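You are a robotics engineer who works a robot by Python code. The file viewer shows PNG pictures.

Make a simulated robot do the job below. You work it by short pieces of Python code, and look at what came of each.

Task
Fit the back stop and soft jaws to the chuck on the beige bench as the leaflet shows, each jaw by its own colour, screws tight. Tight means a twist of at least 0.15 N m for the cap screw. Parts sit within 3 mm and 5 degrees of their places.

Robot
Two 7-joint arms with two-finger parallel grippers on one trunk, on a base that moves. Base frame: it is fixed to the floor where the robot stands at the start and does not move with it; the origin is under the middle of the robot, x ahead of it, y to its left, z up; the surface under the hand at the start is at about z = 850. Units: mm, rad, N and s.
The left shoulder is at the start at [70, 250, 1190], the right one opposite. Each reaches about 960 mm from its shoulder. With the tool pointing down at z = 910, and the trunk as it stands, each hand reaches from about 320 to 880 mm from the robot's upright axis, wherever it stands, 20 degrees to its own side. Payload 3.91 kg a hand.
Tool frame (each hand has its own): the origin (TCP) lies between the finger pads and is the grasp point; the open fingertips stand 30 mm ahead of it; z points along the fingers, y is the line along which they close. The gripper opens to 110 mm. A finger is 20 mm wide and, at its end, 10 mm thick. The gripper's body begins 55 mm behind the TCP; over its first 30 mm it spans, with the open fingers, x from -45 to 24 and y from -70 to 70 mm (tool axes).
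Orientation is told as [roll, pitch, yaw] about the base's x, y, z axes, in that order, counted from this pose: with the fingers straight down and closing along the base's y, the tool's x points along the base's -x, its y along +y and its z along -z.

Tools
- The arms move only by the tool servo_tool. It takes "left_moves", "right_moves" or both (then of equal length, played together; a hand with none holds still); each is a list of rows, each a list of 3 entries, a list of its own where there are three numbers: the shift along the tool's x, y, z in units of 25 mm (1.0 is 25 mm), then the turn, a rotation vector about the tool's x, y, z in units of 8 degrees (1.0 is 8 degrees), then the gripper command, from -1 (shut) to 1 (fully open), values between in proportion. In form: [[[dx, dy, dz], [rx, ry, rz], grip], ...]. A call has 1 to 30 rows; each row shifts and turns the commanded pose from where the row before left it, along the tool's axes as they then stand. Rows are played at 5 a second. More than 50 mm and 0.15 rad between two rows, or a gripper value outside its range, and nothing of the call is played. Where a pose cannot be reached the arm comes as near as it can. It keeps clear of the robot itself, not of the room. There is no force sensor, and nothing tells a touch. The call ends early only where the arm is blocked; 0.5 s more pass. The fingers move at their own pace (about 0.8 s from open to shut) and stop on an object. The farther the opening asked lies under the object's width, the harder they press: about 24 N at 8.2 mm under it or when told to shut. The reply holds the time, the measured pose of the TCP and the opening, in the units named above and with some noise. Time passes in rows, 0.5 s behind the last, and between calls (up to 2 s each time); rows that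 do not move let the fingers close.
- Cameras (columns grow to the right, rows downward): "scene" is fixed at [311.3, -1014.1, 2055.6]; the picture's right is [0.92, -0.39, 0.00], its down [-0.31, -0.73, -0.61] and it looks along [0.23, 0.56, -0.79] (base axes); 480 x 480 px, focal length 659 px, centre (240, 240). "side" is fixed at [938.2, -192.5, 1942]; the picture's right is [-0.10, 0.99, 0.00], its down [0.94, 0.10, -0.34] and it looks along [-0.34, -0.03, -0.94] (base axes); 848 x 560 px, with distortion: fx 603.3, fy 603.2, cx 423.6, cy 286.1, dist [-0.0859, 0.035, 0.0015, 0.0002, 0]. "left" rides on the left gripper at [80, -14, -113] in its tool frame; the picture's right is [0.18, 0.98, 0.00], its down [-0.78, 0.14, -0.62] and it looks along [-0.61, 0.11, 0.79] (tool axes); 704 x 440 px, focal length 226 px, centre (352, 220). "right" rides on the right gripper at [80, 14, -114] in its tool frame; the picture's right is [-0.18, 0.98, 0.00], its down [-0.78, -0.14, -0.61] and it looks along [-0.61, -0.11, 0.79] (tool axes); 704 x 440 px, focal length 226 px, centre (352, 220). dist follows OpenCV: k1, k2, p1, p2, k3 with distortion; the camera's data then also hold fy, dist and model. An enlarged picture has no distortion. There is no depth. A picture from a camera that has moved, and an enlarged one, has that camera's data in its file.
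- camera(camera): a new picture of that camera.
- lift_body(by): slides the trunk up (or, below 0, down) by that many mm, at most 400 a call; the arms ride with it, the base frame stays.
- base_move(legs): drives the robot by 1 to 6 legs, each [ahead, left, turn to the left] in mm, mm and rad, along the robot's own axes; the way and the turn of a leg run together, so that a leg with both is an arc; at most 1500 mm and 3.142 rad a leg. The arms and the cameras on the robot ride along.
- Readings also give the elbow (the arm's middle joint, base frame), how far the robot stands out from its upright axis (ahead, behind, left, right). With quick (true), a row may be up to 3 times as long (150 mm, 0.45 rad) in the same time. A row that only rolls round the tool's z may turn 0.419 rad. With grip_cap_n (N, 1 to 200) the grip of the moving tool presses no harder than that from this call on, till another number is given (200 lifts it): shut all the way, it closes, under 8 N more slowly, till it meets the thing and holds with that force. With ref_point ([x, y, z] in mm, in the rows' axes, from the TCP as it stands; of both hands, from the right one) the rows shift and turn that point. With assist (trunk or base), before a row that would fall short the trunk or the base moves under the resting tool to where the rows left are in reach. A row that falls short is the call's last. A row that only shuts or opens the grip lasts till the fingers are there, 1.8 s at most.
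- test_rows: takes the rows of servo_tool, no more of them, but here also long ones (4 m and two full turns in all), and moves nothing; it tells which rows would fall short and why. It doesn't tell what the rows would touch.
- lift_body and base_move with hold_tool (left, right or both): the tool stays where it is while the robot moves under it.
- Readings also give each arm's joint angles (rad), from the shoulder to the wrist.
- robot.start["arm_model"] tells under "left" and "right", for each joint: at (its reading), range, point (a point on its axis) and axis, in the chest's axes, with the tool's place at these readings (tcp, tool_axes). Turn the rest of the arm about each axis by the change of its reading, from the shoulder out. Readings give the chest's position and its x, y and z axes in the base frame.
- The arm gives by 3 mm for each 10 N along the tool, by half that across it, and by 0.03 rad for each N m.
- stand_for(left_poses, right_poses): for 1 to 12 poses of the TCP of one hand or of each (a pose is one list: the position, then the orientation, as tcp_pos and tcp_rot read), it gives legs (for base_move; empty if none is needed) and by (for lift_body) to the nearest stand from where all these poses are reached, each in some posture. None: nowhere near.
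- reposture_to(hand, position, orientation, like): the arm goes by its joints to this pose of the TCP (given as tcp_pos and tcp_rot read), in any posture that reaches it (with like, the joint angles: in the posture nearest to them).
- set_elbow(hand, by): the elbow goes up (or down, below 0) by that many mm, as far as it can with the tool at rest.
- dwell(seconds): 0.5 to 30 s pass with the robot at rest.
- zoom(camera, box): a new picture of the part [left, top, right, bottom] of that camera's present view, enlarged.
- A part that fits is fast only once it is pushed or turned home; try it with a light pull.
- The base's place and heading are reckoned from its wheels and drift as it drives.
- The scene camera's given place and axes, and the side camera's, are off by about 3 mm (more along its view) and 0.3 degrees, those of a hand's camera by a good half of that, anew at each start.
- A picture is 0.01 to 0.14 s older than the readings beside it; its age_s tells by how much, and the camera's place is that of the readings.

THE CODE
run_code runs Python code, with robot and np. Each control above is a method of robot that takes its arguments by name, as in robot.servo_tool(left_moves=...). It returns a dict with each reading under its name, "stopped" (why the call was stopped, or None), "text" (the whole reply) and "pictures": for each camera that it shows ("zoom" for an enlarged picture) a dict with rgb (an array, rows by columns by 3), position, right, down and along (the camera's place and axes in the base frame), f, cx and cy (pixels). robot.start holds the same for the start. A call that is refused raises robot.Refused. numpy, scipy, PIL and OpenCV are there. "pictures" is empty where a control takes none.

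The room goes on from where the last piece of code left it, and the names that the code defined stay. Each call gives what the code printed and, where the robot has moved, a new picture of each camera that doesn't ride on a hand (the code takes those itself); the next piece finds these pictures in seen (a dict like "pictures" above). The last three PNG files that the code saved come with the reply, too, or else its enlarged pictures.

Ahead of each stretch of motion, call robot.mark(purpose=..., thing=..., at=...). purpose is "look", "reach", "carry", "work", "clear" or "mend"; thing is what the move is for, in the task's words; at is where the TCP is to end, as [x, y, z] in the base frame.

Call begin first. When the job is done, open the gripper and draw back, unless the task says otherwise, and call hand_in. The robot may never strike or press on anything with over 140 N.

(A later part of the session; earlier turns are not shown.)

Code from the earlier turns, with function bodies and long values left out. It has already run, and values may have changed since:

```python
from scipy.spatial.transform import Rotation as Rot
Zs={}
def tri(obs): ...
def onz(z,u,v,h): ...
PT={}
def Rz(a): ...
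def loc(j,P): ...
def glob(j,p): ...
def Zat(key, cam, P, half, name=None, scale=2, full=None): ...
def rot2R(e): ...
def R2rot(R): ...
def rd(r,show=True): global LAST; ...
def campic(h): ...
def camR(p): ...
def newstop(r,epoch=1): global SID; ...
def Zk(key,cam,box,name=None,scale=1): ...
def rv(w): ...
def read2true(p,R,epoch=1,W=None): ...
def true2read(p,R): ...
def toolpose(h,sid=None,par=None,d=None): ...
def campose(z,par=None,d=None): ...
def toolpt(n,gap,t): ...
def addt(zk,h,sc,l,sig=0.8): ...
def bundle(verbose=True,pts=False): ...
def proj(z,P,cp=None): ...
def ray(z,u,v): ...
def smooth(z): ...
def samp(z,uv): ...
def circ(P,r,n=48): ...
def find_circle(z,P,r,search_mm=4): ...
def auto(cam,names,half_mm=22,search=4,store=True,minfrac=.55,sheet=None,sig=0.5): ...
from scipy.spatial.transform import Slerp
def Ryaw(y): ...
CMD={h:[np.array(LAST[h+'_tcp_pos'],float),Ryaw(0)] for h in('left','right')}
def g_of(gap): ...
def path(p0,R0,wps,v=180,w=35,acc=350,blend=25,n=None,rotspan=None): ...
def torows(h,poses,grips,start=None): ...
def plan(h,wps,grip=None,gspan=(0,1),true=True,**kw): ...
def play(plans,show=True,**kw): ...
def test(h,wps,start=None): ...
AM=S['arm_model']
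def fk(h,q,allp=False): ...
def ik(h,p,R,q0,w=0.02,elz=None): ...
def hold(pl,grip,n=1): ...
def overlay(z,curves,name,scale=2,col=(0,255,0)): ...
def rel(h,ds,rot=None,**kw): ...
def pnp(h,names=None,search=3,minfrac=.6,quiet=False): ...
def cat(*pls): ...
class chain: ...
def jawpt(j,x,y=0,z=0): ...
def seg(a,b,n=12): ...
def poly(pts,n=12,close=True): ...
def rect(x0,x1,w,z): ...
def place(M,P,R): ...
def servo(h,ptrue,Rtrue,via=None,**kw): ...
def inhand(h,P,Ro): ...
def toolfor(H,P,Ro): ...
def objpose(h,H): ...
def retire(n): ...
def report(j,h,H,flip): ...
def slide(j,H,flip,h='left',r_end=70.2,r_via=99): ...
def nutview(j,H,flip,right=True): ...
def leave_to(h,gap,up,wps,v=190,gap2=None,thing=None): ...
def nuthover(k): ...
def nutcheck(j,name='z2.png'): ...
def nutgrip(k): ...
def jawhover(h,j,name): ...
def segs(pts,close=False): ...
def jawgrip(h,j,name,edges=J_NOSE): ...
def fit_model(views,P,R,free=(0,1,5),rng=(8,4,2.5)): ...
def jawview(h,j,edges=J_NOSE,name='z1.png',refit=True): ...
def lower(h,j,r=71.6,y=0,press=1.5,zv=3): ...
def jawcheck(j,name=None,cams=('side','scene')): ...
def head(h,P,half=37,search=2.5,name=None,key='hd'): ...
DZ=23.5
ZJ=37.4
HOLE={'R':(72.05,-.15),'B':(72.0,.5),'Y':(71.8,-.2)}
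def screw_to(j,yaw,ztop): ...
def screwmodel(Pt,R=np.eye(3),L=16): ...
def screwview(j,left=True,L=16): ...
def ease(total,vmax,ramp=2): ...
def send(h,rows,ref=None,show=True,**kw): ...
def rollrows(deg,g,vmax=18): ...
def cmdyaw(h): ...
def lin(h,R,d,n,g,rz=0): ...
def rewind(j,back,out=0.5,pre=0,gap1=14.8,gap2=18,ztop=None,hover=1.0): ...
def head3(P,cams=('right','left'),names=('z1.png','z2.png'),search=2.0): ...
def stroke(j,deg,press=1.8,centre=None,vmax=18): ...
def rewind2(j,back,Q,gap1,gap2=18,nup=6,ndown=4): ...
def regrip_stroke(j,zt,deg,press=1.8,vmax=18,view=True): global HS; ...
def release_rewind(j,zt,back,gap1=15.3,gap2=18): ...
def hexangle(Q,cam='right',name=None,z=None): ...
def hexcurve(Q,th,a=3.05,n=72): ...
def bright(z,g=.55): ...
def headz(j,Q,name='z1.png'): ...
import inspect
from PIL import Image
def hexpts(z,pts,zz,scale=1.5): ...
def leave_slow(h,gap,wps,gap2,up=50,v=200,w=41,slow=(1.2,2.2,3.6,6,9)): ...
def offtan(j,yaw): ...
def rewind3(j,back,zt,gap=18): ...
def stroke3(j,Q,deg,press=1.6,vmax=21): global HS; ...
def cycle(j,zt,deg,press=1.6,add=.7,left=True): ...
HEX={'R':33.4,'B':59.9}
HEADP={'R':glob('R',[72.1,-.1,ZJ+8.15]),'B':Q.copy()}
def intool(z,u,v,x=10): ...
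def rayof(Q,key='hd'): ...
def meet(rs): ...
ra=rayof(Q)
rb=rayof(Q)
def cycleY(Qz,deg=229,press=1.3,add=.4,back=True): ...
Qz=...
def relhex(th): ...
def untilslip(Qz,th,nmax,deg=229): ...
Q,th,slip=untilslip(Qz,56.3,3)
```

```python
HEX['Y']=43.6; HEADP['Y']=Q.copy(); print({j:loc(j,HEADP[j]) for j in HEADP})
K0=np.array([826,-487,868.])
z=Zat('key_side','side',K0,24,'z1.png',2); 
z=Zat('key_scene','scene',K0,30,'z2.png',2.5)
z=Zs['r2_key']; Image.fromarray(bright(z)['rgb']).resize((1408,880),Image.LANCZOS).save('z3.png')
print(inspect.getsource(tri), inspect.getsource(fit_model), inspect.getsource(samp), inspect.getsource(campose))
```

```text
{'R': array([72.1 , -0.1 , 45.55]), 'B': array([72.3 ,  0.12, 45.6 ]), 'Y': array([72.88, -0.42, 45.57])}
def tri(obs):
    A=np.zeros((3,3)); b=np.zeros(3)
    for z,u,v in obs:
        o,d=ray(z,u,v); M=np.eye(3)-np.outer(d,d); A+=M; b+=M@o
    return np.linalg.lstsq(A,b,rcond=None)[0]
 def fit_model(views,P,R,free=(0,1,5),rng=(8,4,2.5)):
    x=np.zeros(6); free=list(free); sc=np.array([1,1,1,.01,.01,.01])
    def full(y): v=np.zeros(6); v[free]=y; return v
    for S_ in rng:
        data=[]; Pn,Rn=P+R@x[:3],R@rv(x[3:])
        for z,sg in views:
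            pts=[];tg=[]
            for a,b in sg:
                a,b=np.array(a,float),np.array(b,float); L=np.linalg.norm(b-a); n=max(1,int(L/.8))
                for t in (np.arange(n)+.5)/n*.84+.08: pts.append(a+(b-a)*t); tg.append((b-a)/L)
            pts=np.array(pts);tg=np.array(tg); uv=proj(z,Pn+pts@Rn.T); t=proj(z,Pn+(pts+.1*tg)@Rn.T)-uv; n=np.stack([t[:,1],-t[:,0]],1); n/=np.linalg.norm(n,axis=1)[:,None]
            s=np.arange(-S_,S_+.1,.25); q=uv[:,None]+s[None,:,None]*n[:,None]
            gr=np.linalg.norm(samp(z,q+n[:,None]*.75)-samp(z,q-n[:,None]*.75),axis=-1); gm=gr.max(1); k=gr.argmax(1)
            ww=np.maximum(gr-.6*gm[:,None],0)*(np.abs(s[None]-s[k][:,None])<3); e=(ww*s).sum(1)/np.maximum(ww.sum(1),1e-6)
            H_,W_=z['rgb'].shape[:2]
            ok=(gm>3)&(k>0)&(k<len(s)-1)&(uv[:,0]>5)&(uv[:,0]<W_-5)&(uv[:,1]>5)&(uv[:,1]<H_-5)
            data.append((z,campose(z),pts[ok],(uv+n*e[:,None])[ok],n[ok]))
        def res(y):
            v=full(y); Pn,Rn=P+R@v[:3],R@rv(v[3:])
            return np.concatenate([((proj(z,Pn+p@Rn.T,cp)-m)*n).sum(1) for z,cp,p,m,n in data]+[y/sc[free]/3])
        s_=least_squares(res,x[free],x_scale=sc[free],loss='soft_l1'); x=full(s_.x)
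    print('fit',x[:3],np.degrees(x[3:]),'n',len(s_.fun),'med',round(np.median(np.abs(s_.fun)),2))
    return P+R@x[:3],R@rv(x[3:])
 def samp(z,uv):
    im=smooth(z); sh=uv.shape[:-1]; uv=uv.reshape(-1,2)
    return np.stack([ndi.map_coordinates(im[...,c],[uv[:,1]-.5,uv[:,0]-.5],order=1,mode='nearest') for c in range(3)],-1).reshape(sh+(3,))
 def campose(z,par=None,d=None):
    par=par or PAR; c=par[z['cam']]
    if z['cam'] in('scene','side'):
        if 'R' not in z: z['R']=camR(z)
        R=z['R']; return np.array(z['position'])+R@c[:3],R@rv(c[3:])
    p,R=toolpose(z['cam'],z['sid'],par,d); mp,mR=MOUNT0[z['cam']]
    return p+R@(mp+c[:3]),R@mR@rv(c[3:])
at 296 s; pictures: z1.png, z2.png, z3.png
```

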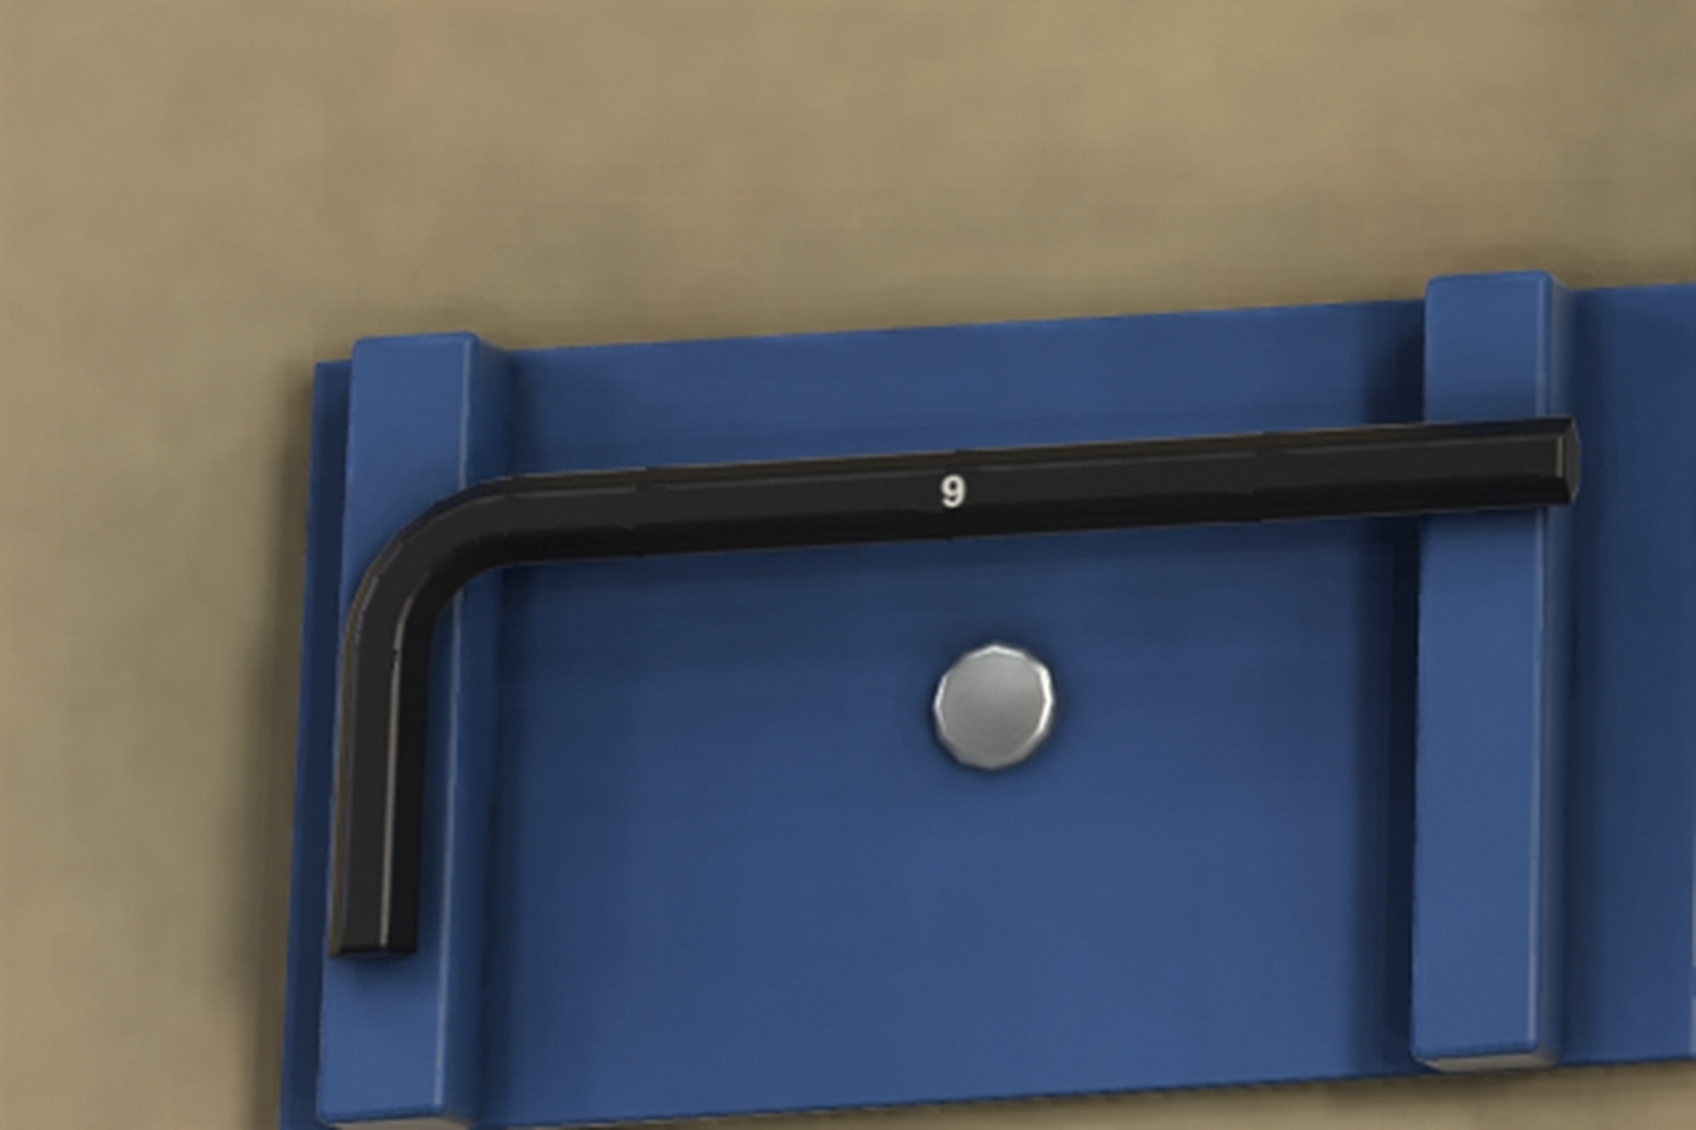

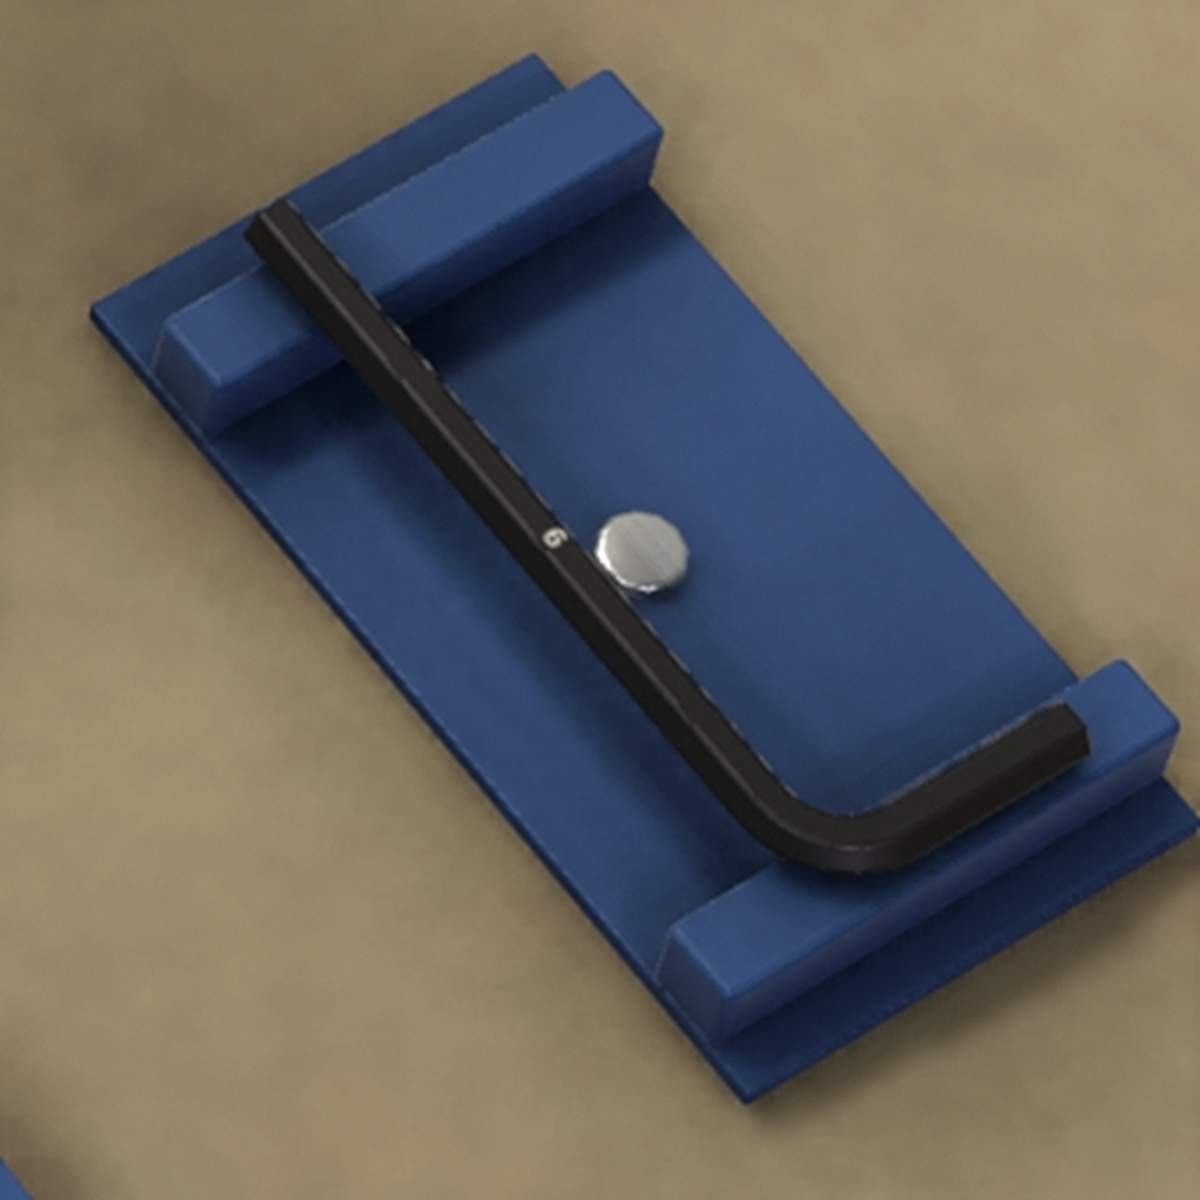

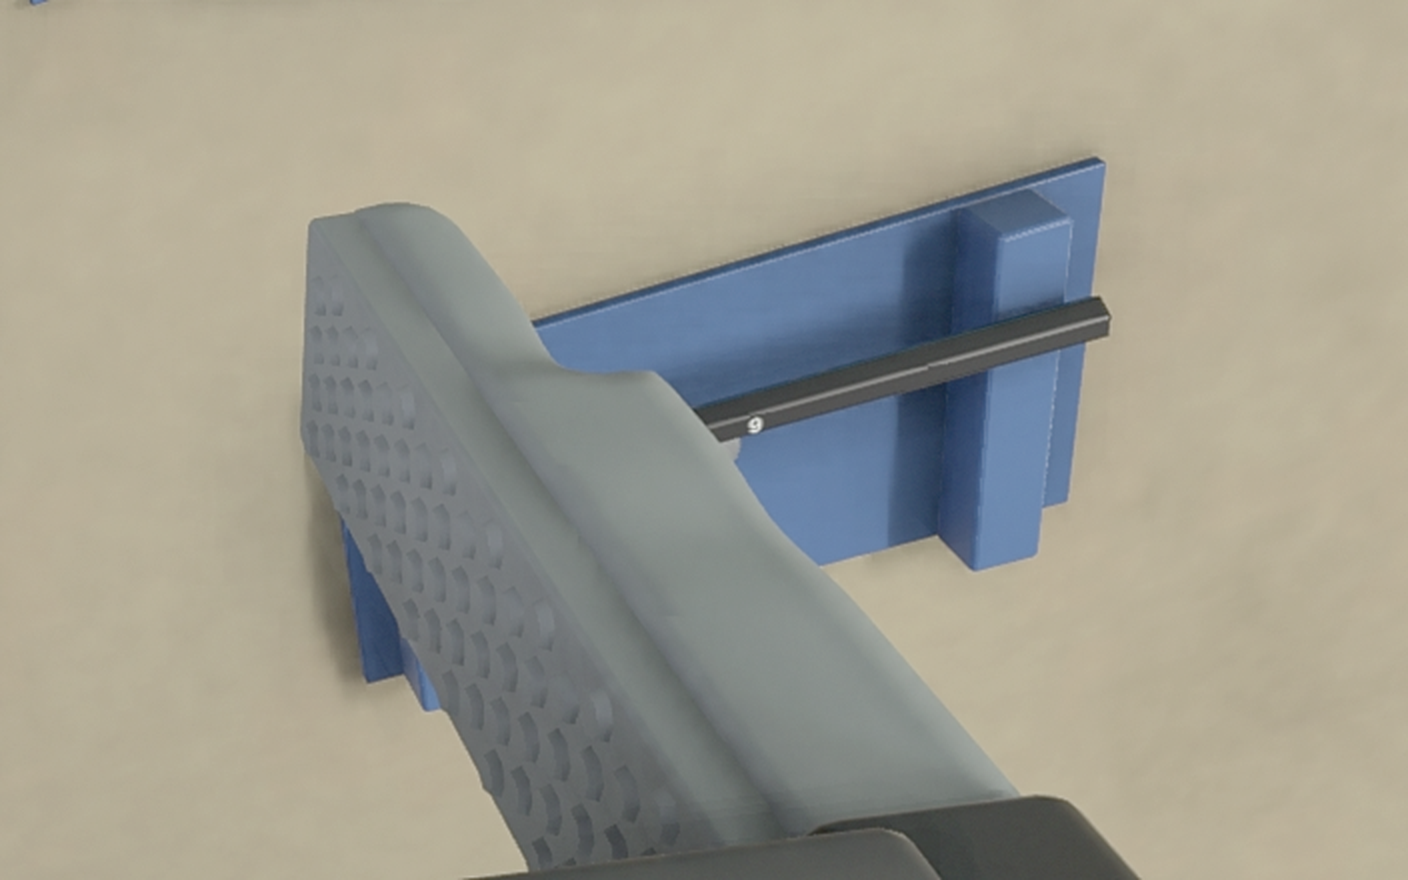

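```python
zs,zc,z1,z2,z3=[Zs[k] for k in('key_side','key_scene','key_r1','key_r2','r2_key')]
def TT(*ob):
    o=[(z,u/s,v/s) for z,u,v,s in ob]; P=tri(o); print(np.round(P,2),'res',[np.round((proj(z,P)-[u,v])/z['f']*np.linalg.norm(P-campose(z)[0]),2) for z,u,v in o]); return P
L6=TT((zs,953,492,2),(zc,554,538,2.5),(z1,724,457,2),(z2,719,459,2),(z3,755,425,2))
RV=TT((zs,994,706,2),(zc,642,551,2.5)); print(PT['v3'])
b1=TT((zs,352,340,2),(zc,728,996,2.5),(z1,620,152,2),(z2,586,190,2))
b2=TT((zs,472,334,2),(zc,674,932,2.5),(z1,660,216,2),(z2,632,235,2))
b3=TT((zs,318,1116,2),(zc,1181,724,2.5),(z1,321,277,2),(z2,316,341,2))
b4=TT((zs,1430,280,2),(zc,220,386,2.5),(z1,922,555,2),(z3,1002,238,2))
b5=TT((zs,1548,273,2),(zc,167,322,2.5),(z1,946,590,2),(z3,1071,221,2))
zt=L6[2]
for nm,(u,v) in dict(end_a=(1560,434),end_b=(1560,476),mid_a=(640,487),mid_b=(638,529),sh_a=(344,946),sh_b=(385,946),sh_c=(357,660),sh_d=(396,660)).items(): print(nm,onz(zs,u/2,v/2,zt))
print('plate',onz(zs,315/2,362/2,852),TT((zs,315,362,2),(zc,748,1099,2.5)))
```

```text
[ 822.48 -484.9   869.34] res [array([ 0.08, -0.16]), array([-0.02, -0.16]), array([ 0.12, -0.02]), array([-0.06, -0.26]), array([0.02, 0.28])]
[ 836.9  -482.97  853.53] res [array([-0.01,  0.01]), array([-0.02, -0.  ])]
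[ 836.63 -482.83  853.68]
[ 814.96 -535.75  862.89] res [array([-0.01, -0.09]), array([0.1 , 0.17]), array([-0.04,  0.58]), array([ 0.03, -0.3 ])]
[ 813.64 -526.34  863.18] res [array([ 0.04, -0.04]), array([-0.28, -0.78]), array([ 0.04, -0.71]), array([-0.31, -0.16])]
[ 873.41 -526.33  862.78] res [array([0.12, 0.03]), array([-0.22,  0.05]), array([-0.12,  0.08]), array([-0.29, -0.09])]
[ 801.92 -452.47  862.86] res [array([ 0.11, -0.13]), array([-0.27, -0.09]), array([-0.17, -0.16]), array([-0.16,  0.3 ])]
[ 800.62 -443.49  863.1 ] res [array([-0.1 , -0.02]), array([-0.17, -0.23]), array([-0.16, -0.4 ]), array([ 0.31, -0.  ])]
end_a [ 813.57 -438.88  869.34]
end_b [ 816.75 -438.33  869.34]
mid_a [ 824.67 -509.17  869.34]
mid_b [ 827.84 -508.7   869.34]
sh_a [ 861.13 -525.01  869.34]
sh_b [ 860.81 -521.88  869.34]
sh_c [ 839.82 -528.36  869.34]
sh_d [ 839.52 -525.36  869.34]
[ 815.73 -541.95  851.4 ] res [array([-0.03,  0.03]), array([-0.04, -0.01])]
plate [ 815.77 -541.74  852.  ] [ 815.73 -541.95  851.4 ]
at 296 s; pictures: none, as the robot has not moved
```

```python
p,R=toolpose('right')
z=Zk('full_r','right',[0,0,704,440])[0]; o,_=campose(z)
def ip(u,v,ax,val):
    P=onz(z,u/2,v/2,900.); ot=R.T@(o-p); d=R.T@(P-o); return np.round(ot+d*(val-ot[ax])/d[ax],1)
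for nm,(u,v) in dict(frontL=(405,538),frontR=(990,465),backL=(346,628),backR=(1060,552),greenL=(238,830),greenR=(1203,770)).items(): print(nm,ip(u,v,0,24),ip(u,v,2,-55))
def box(x0,x1,y0,y1,z0,z1,n=24):
    c=[]; t=np.linspace(0,1,n)[:,None]; V=[np.array([x,y,zz],float) for x in(x0,x1) for y in(y0,y1) for zz in(z0,z1)]
    for i in range(8):
        for k in range(i):
            if (V[i]!=V[k]).sum()==1: c.append(V[i]+(V[k]-V[i])*t)
    return c
HB=box(-45,24,-70,70,-85,-55)
zl=Zat('hb_l','left',p+R@np.array([0,0,-50]),110); overlay(bright(zl),place(HB,p,R),'z1.png')
pl_,Rl=toolpose('left')
zl=Zat('hb_s','scene',pl_+Rl@np.array([0,0,-70]),45); overlay(zl,place(HB,pl_,Rl),'z2.png',2.5)
zl=Zat('hb_r','right',pl_+Rl@np.array([0,0,-50]),110); overlay(bright(zl),place(HB,pl_,Rl),'z3.png')
```

```text
frontL [ 24.  -53.3 -56.8] [ 22.1 -55.5 -55. ]
frontR [ 24.   53.7 -56.7] [ 22.3  54.8 -55. ]
backL [ 24.  -53.2 -75.2] [ -6.1 -89.1 -55. ]
backR [ 24.   54.2 -74.7] [ -4.9  73.8 -55. ]
greenL [  24.   -49.6 -100.4] [-169.5 -268.4  -55. ]
greenR [ 24.   52.3 -99.5] [-153.9  167.   -55. ]
at 296 s; pictures: z1.png, z2.png, z3.png
```

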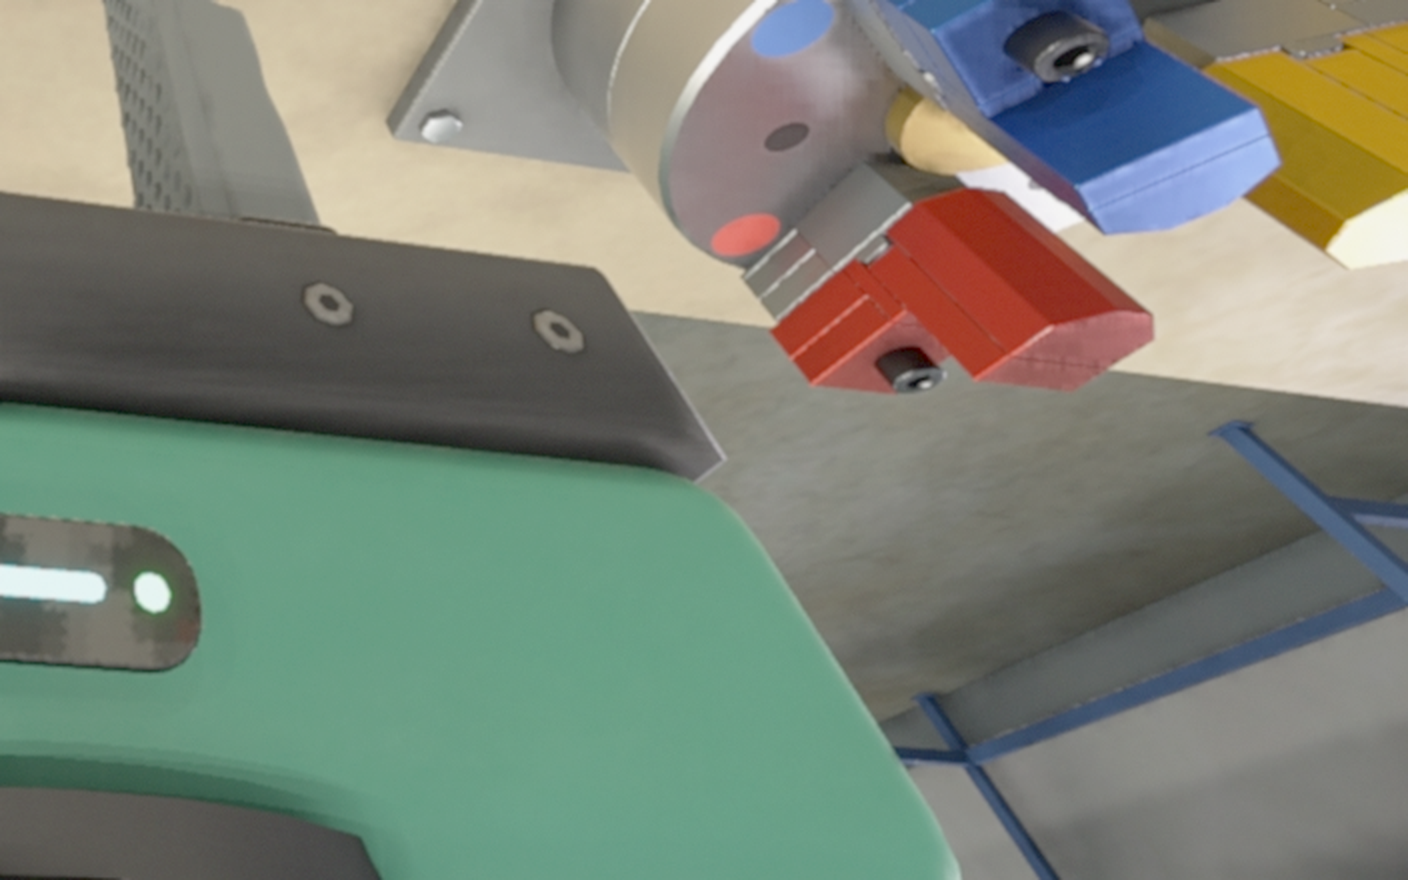

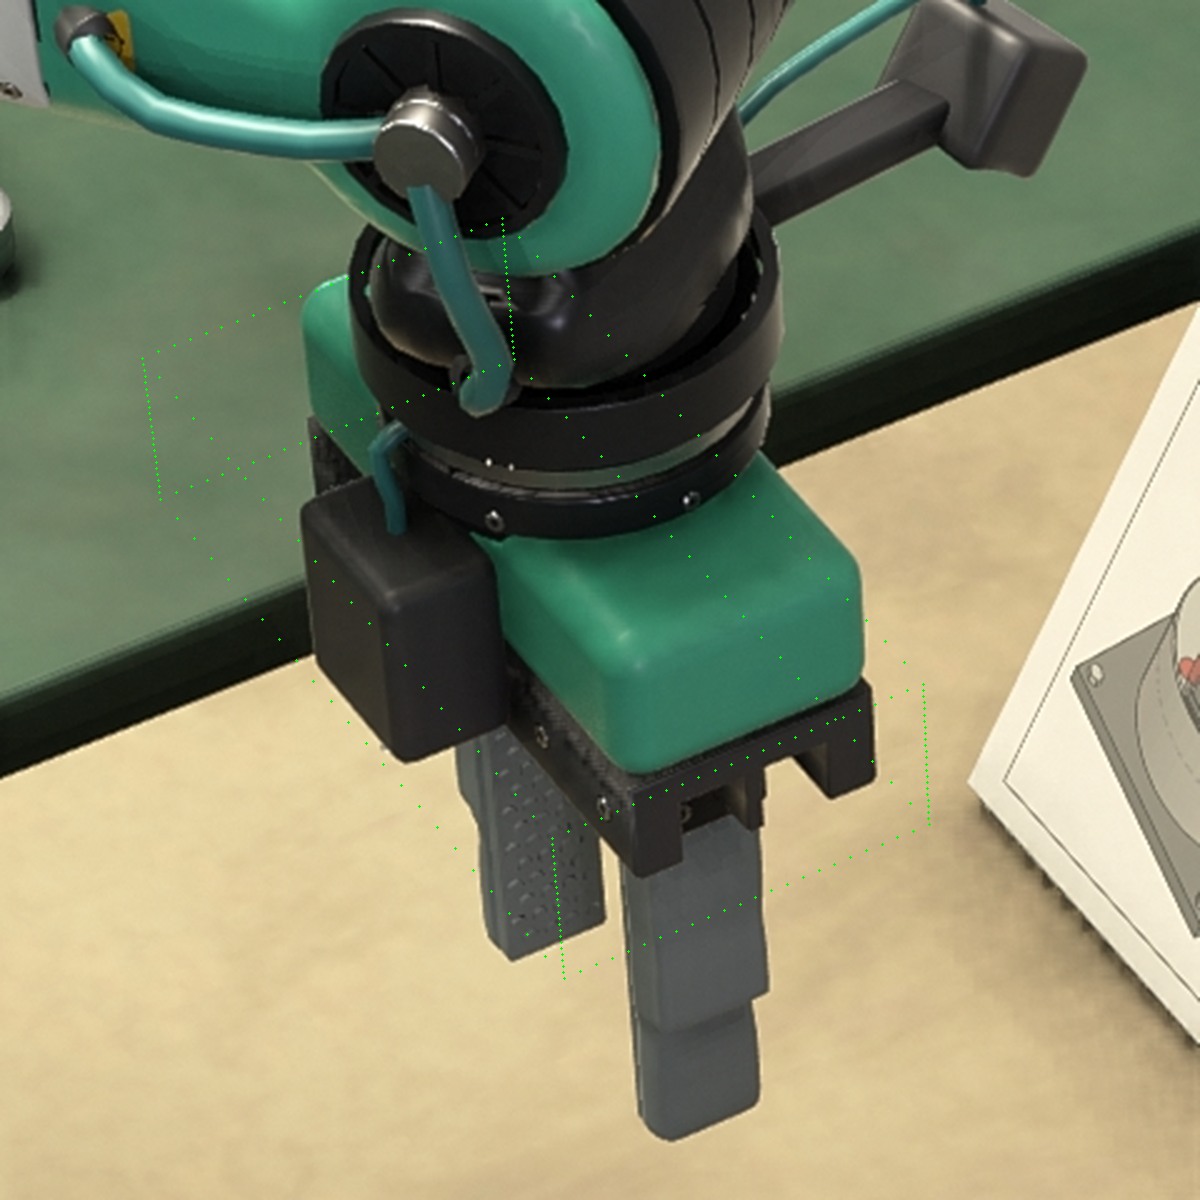

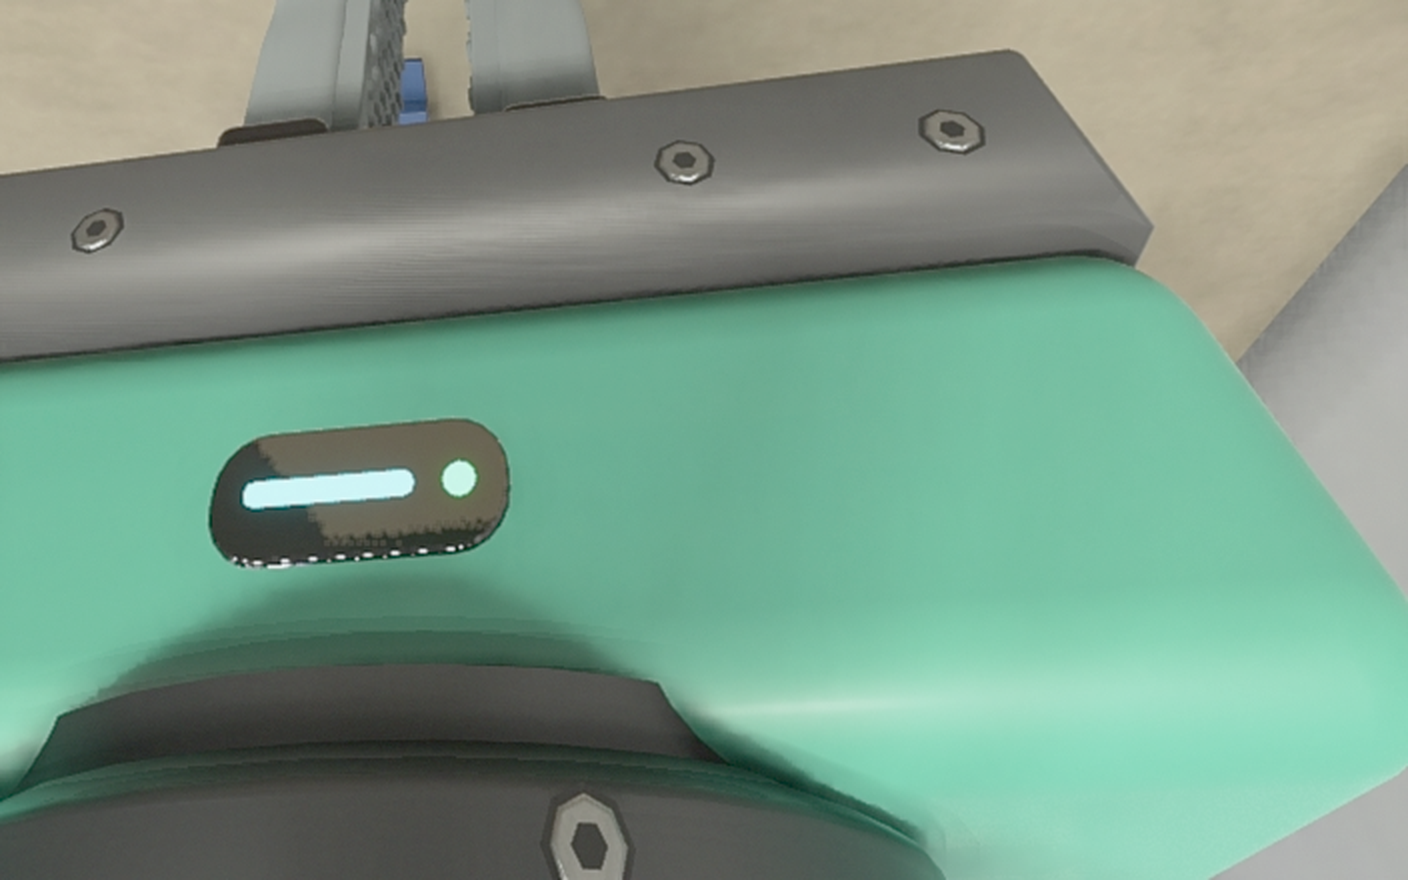

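```python
KRAD=3.4; KL=91.2; KS=32.3
def keysegs(z,P,Rk,rad=None,yr=((13,KL-1),),ends=True):
    rad=rad or KRAD; o=Rk.T@(campose(z)[0]-P); a=np.arange(6)*np.pi/3; sg=[]
    V=rad*np.c_[np.cos(a),np.sin(a)]
    def sil(c):
        ang=np.arctan2(np.cross(-c,V-c),(V-c)@(-c)); return V[ang.argmin()],V[ang.argmax()]
    for v in sil(o[[0,2]]):
        for y0,y1 in yr: sg.append(([v[0],y0,v[1]],[v[0],y1,v[1]]))
    for v in sil(o[[1,2]]): sg.append(([12,v[0],v[1]],[KS-.6,v[0],v[1]]))
    if ends:
        for k in range(6):
            v,w=V[k],V[(k+1)%6]; nrm=(v+w)/2
            front=nrm@(o[[1,2]]-nrm)>0; cap=o[0]>KS
            if front!=cap: sg.append(([KS-.15,*v*.95],[KS-.15,*w*.95]))
            front=nrm@(o[[0,2]]-nrm)>0; cap=o[1]>KL
            if front!=cap and yr[-1][1]>KL-3: sg.append(([v[0]*.95,KL-.15,v[1]*.95],[w[0]*.95,KL-.15,w[1]*.95]))
    return sg
def keydraw(z,P,Rk,name,scale=2,**kw):
    cur=[np.linspace(a,b,max(3,int(np.linalg.norm(np.subtract(b,a))*1.2))) for a,b in keysegs(z,P,Rk,**kw)]
    overlay(bright(z),place(cur,P,Rk),name,scale)
import warnings; warnings.filterwarnings('ignore')
KR=Rz(8.95); KP=KR@np.array([737.0,-651.0,866.3])
for rad in(3.3,3.38,3.46):
    KRAD=rad; P_,R_=fit_model([(z,keysegs(z,KP,KR)) for z in(zs,zc,z1)],KP,KR,free=(0,1,2,5))
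KRAD=3.4; KP,KR=fit_model([(z,keysegs(z,KP,KR)) for z in(zs,zc,z1)],KP,KR,free=(0,1,2,5)); print(KP,KR)
keydraw(zs,KP,KR,'z1.png'); keydraw(zc,KP,KR,'z2.png',2.5)
# hand in the key's frame (X short arm, Y long arm, Z up at rest)
t=np.radians(30); tz=np.array([np.sin(t),0,-np.cos(t)]); tx=np.array([0,-1.,0]); RG=np.c_[tx,np.cross(tz,tx),tz]; LG=52; PG=np.array([0,LG,0])-25*tz
def keyat(j,e,h):
    E=np.array([np.cos(np.radians(e)),np.sin(np.radians(e)),0]); S=np.array([0,0,-1.]); Rk=np.c_[S,E,np.cross(S,E)]
    return HEADP[j]+[0,0,h+KS],Rk
def handfor(P,Rk): return P+Rk@PG,Rk@RG
pg,Rg=handfor(KP,KR); print(pg,np.degrees(R2rot(Rg)))
for j,e in(('R',-26.6),('B',-.1),('Y',-16.4)):
    pu,Ru=handfor(*keyat(j,e,0)); print(j,pu,Ru[:,2],np.degrees(Rot.from_matrix(Ru@Rg.T).magnitude()))
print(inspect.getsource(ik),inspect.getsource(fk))
```

```text
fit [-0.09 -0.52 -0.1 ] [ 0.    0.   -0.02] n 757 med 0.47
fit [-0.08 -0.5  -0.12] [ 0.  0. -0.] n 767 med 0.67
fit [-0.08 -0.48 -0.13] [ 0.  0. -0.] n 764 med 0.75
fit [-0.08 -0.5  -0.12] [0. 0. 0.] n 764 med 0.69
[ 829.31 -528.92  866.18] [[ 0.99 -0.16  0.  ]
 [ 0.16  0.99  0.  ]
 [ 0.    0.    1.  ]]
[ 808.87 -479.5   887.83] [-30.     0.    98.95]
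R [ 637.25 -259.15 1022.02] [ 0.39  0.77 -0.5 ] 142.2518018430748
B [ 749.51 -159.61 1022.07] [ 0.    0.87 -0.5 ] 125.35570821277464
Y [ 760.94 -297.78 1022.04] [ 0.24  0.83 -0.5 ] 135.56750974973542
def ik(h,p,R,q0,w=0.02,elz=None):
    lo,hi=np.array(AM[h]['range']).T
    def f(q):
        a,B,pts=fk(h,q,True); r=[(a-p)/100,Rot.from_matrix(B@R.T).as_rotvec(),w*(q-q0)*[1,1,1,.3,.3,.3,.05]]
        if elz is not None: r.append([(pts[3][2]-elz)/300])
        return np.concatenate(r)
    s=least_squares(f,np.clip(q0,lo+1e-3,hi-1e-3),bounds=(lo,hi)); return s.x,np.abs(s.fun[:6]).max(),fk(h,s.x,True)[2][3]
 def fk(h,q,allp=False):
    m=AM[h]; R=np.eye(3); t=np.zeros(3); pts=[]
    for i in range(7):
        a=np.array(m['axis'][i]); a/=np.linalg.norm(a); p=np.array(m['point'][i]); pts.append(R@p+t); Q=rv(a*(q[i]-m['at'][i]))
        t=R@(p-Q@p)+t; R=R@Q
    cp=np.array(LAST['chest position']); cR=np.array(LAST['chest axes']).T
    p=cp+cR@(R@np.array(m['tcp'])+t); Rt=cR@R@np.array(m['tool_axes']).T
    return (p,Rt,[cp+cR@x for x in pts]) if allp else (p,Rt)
at 296 s; pictures: z1.png, z2.png
```

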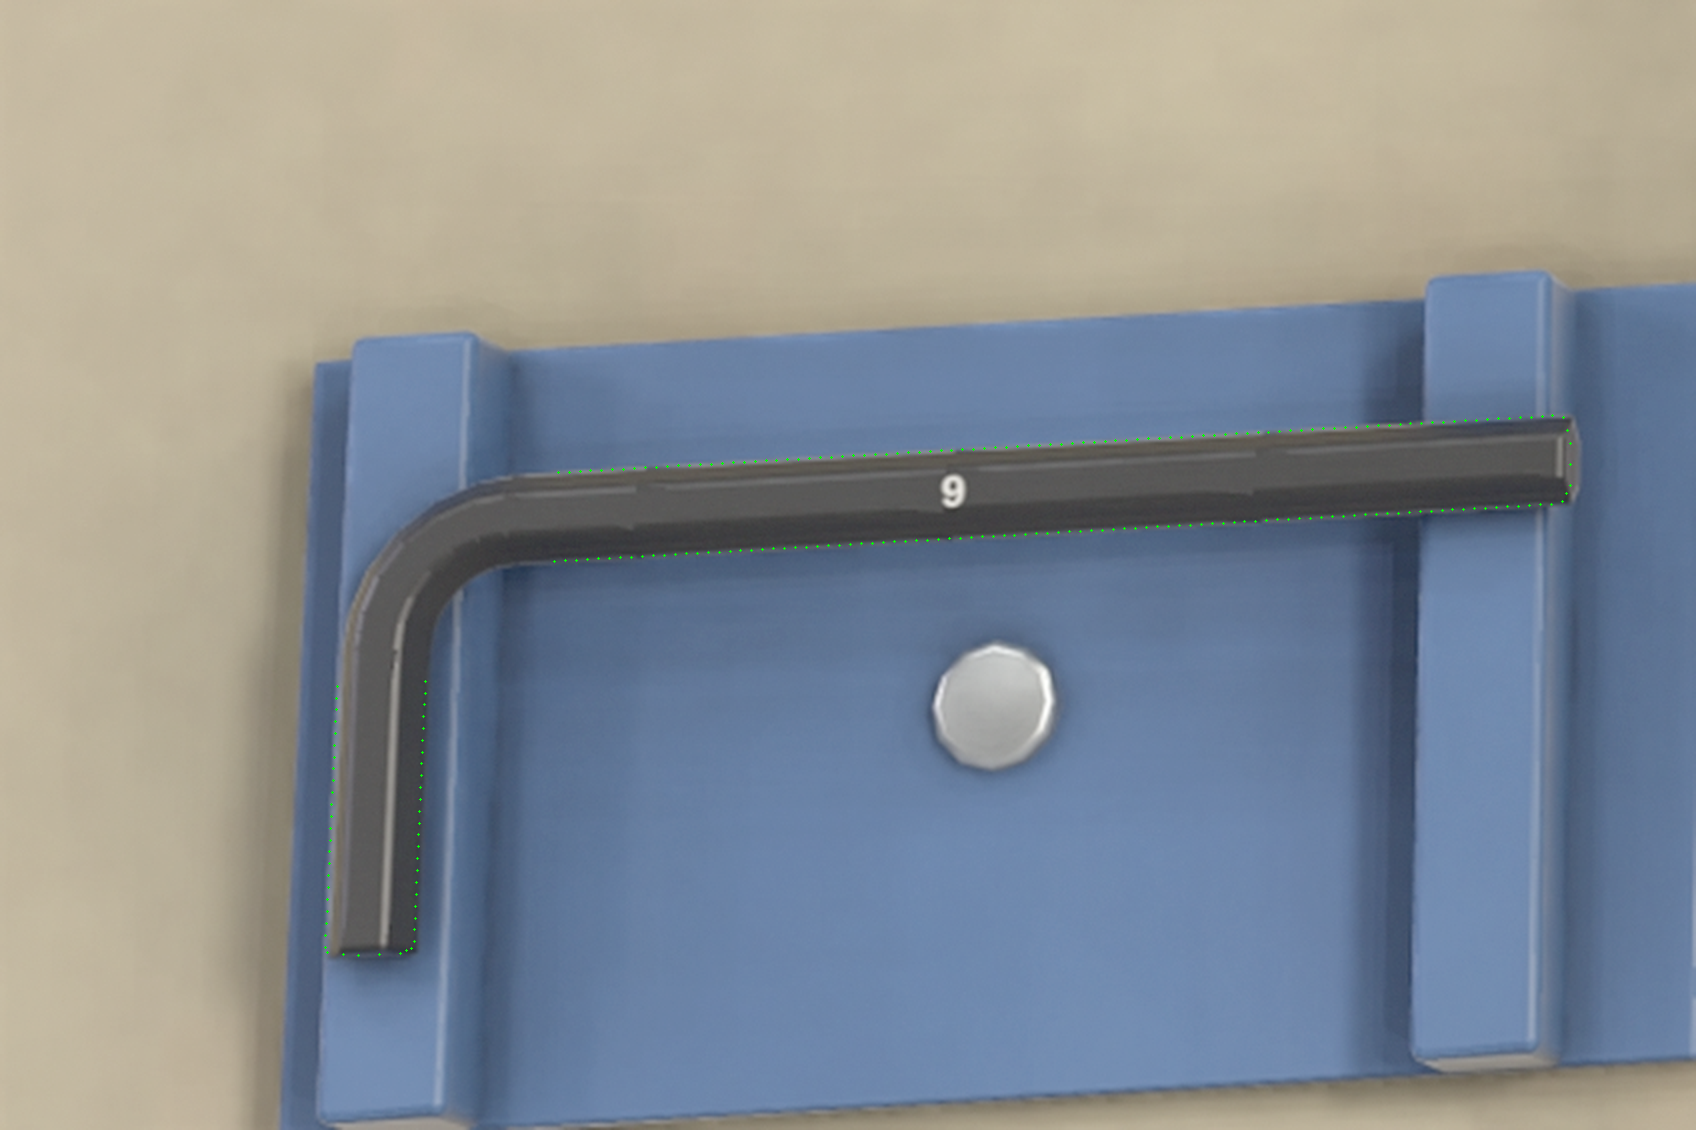

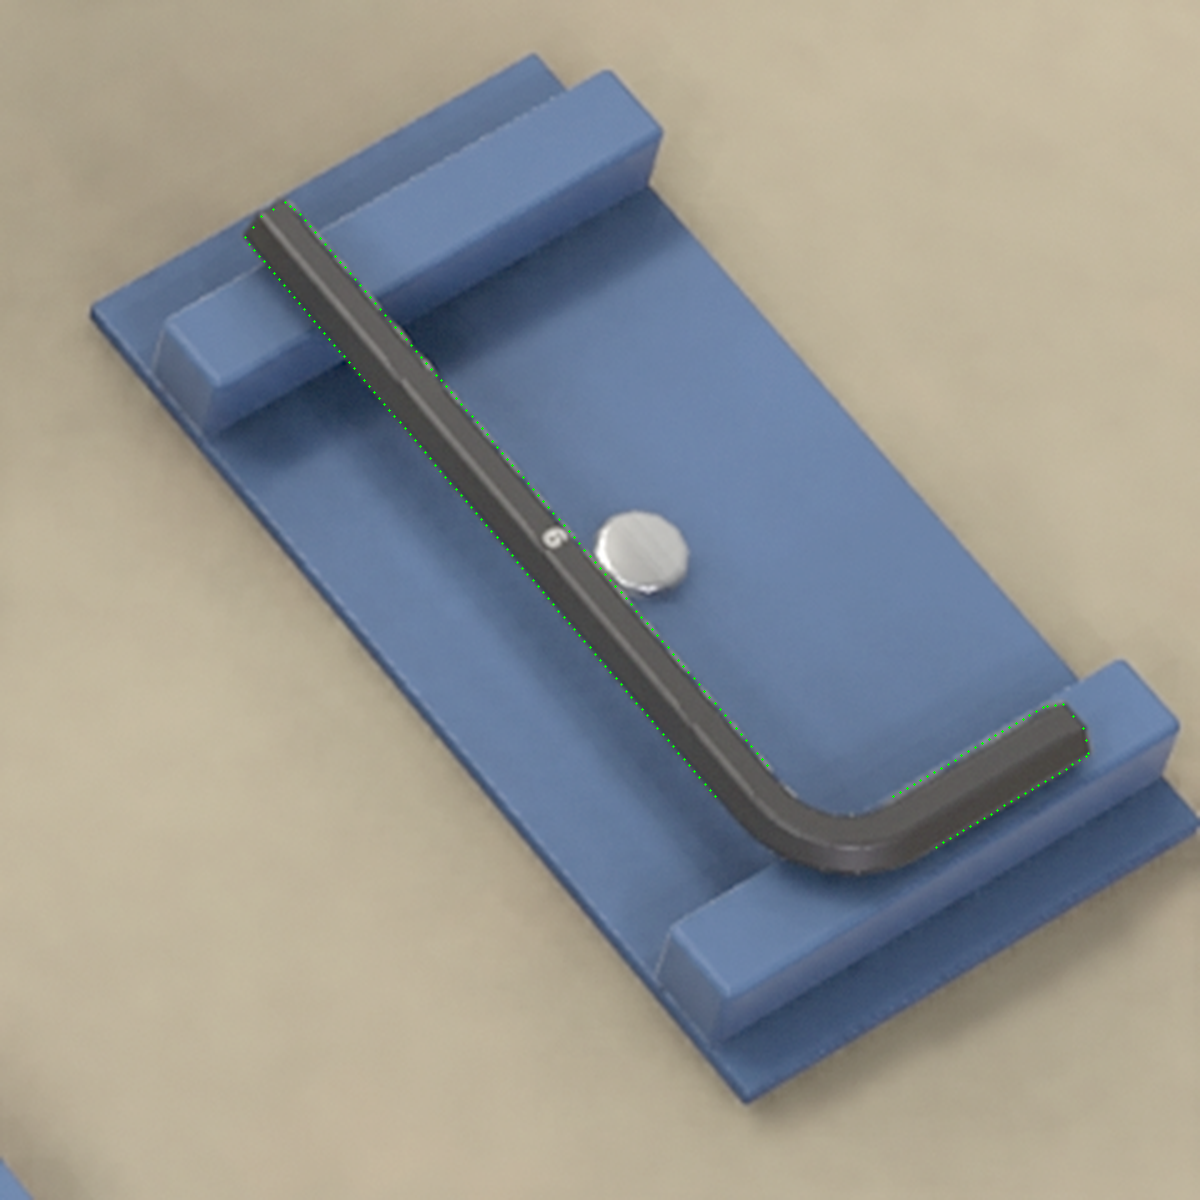

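```python
KRAD=3.28; KL=91.7
KP,KR=fit_model([(z,keysegs(z,KP,KR)) for z in(zs,zc,z1)],KP,KR,free=(0,1,2,5)); KP0,KR0=KP.copy(),KR.copy()
pg,Rg=handfor(KP,KR)
def mid(Ra,Rb,f): return Slerp([0,1],Rot.from_matrix(np.array([Ra,Rb])))([f]).as_matrix()[0]
pc,Rc=read2true(*CMD['right'])
pre=pg-22*Rg[:,2]
uR=handfor(*keyat('R',-26.6,8)); uB=handfor(*keyat('B',-.1,8)); uY=handfor(*keyat('Y',-16.4,8))
W=[(pc+[0,0,50],Rc),(np.array([745,-380,1030.]),Ryaw(0)),(pg-60*Rg[:,2],mid(Ryaw(0),Rg,.93)),(pre,Rg),(pg,Rg),(pg+[0,0,50],Rg),(np.array([720,-370,1040.]),mid(Rg,uR[1],.55)),(uR[0]+[0,0,25],uR[1]),uR,handfor(*keyat('R',-66.6,0)),uB,handfor(*keyat('B',-40,0)),uY,handfor(*keyat('Y',-56.4,0)),(np.array([780,-420,1020.]),mid(Rg,uY[1],.5)),(pg+[0,0,30],Rg)]
q=np.array(LAST['right_joint angles']); pp,RR=pc,Rc
for P_,R_ in W:
    for f in np.linspace(0,1,7)[1:]:
        q,e_,el=ik('right',pp+(P_-pp)*f,mid(RR,R_,f),q)
    print(np.round(P_),np.round(q,2),round(e_,3),np.round(el)); pp,RR=P_,R_
print(AM['right']['range'])
test('right',W[:10])
```

```text
fit [-0.02 -0.03  0.03] [ 0.    0.   -0.02] n 760 med 0.46
[ 718. -261. 1050.] [ 1.43  0.19 -1.25  1.44  1.39 -1.83  2.52] 0.0 [ 570. -589. 1148.]
[ 745. -380. 1030.] [ 1.38  0.42 -1.23  1.51  1.38 -1.81  1.03] 0.0 [ 544. -679. 1135.]
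[ 779. -484.  940.] [ 1.2   0.74 -1.31  1.76  0.92 -1.32 -0.58] 0.0 [ 467. -788. 1092.]
[ 798. -481.  907.] [ 1.17  0.72 -1.33  1.68  0.88 -1.2  -0.72] 0.0 [ 468. -781. 1079.]
[ 809. -480.  888.] [ 1.15  0.69 -1.35  1.62  0.87 -1.16 -0.74] 0.0 [ 472. -773. 1072.]
[ 809. -480.  938.] [ 1.21  0.7  -1.31  1.67  0.93 -1.25 -0.75] 0.0 [ 476. -777. 1090.]
[ 720. -370. 1040.] [ 1.3   0.7  -1.21  1.81  1.48 -1.19  0.46] 0.0 [ 486. -776. 1120.]
[ 637. -259. 1055.] [ 1.2   0.66 -1.28  2.13  0.97 -0.77  2.  ] 0.0 [ 485. -762. 1083.]
[ 637. -259. 1030.] [ 1.16  0.66 -1.31  2.12  0.92 -0.74  2.  ] 0.0 [ 480. -763. 1072.]
[ 601. -273. 1022.] [ 1.11  0.47 -1.41  2.32  0.21 -1.52  2.84] 0.0 [ 506. -696. 1039.]
[ 750. -160. 1030.] [ 1.24  0.29 -1.26  1.4   1.85 -0.84  0.83] 0.0 [ 546. -631. 1079.]
[ 723. -188. 1022.] [ 1.18  0.39 -1.32  1.84  0.66 -0.85  2.25] 0.0 [ 527. -668. 1059.]
[ 761. -298. 1030.] [ 1.2   0.62 -1.23  1.66  1.69 -0.72  1.1 ] 0.0 [ 493. -749. 1081.]
[ 728. -318. 1022.] [ 1.14  0.64 -1.29  2.03  0.5  -0.98  2.49] 0.0 [ 480. -758. 1064.]
[ 780. -420. 1020.] [ 1.29  0.66 -1.18  1.56  1.56 -1.31  0.04] 0.0 [ 493. -764. 1114.]
[ 809. -480.  918.] [ 1.16  0.69 -1.29  1.65  0.89 -1.23 -0.76] 0.0 [ 472. -774. 1076.]
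[[-1.15192, 2.96706], [-0.40143, 2.56563], [-2.56563, 2.56563], [0.03491, 2.51327], [-2.86234, 2.86234], [-2.00713, 2.00713], [-3.00197, 3.00197]]
every row is in reach
at 296 s; pictures: scene, side
```

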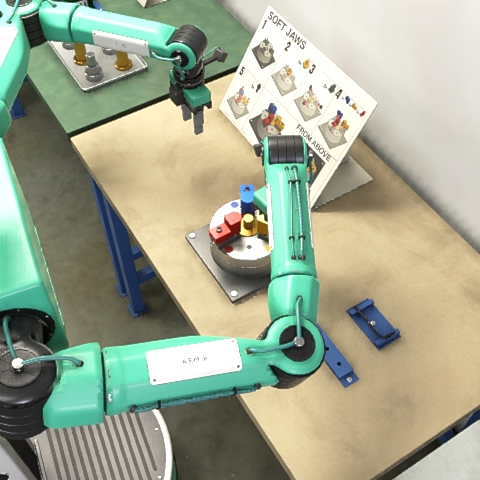

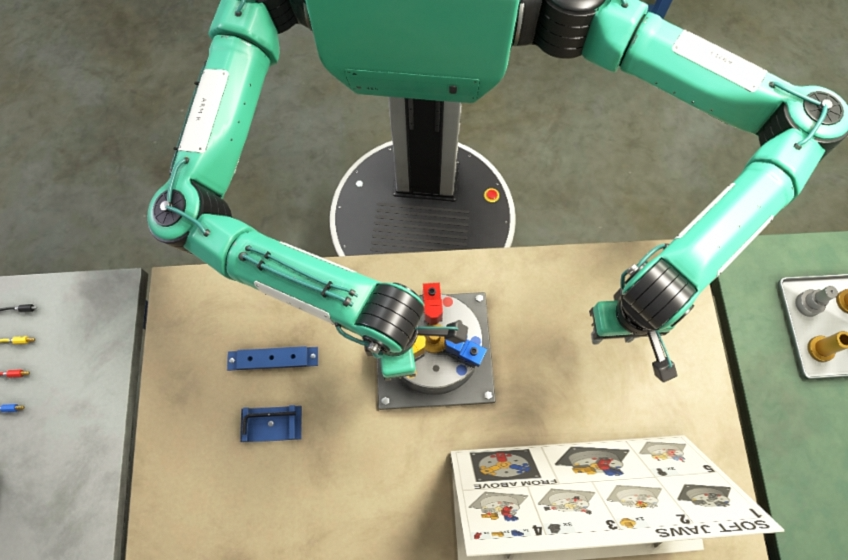

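```python
robot.mark(purpose='reach',thing='hex key',at=pg.tolist())
pl=leave_slow('right',17.5,[W[1],W[2],(pre,Rg)],14,slow=(3,8),up=48)
print(len(pl[0]))
r=play({'right':pl})
p,R=pnp('right',['v1','v2','v3'],minfrac=.5)
z=Zat('kp','right',KP+KR@np.array([10,38,0]),110); keydraw(z,KP,KR,'z1.png')
Zat('ys81','side',glob('Y',[72,0,ZJ+8]),14,'z2.png');
```

```text
28
t302.8 sid81 right [ 797.9 -481.3  908.2] [-29.85   0.34  99.06] err [-0.92 -1.64  1.29] [-6.33  1.62  1.03] gap 13.7 q [ 1.39  0.73 -1.64  1.7   0.97 -1.07 -0.59]
pnp right []  true [ 797.08 -482.87  908.2 ] [-29.85   0.34  98.99] true-cmd [-0.93 -1.64  1.29] [-6.33  1.63  1.03]
at 303 s; pictures: scene, side, z1.png, z2.png
```

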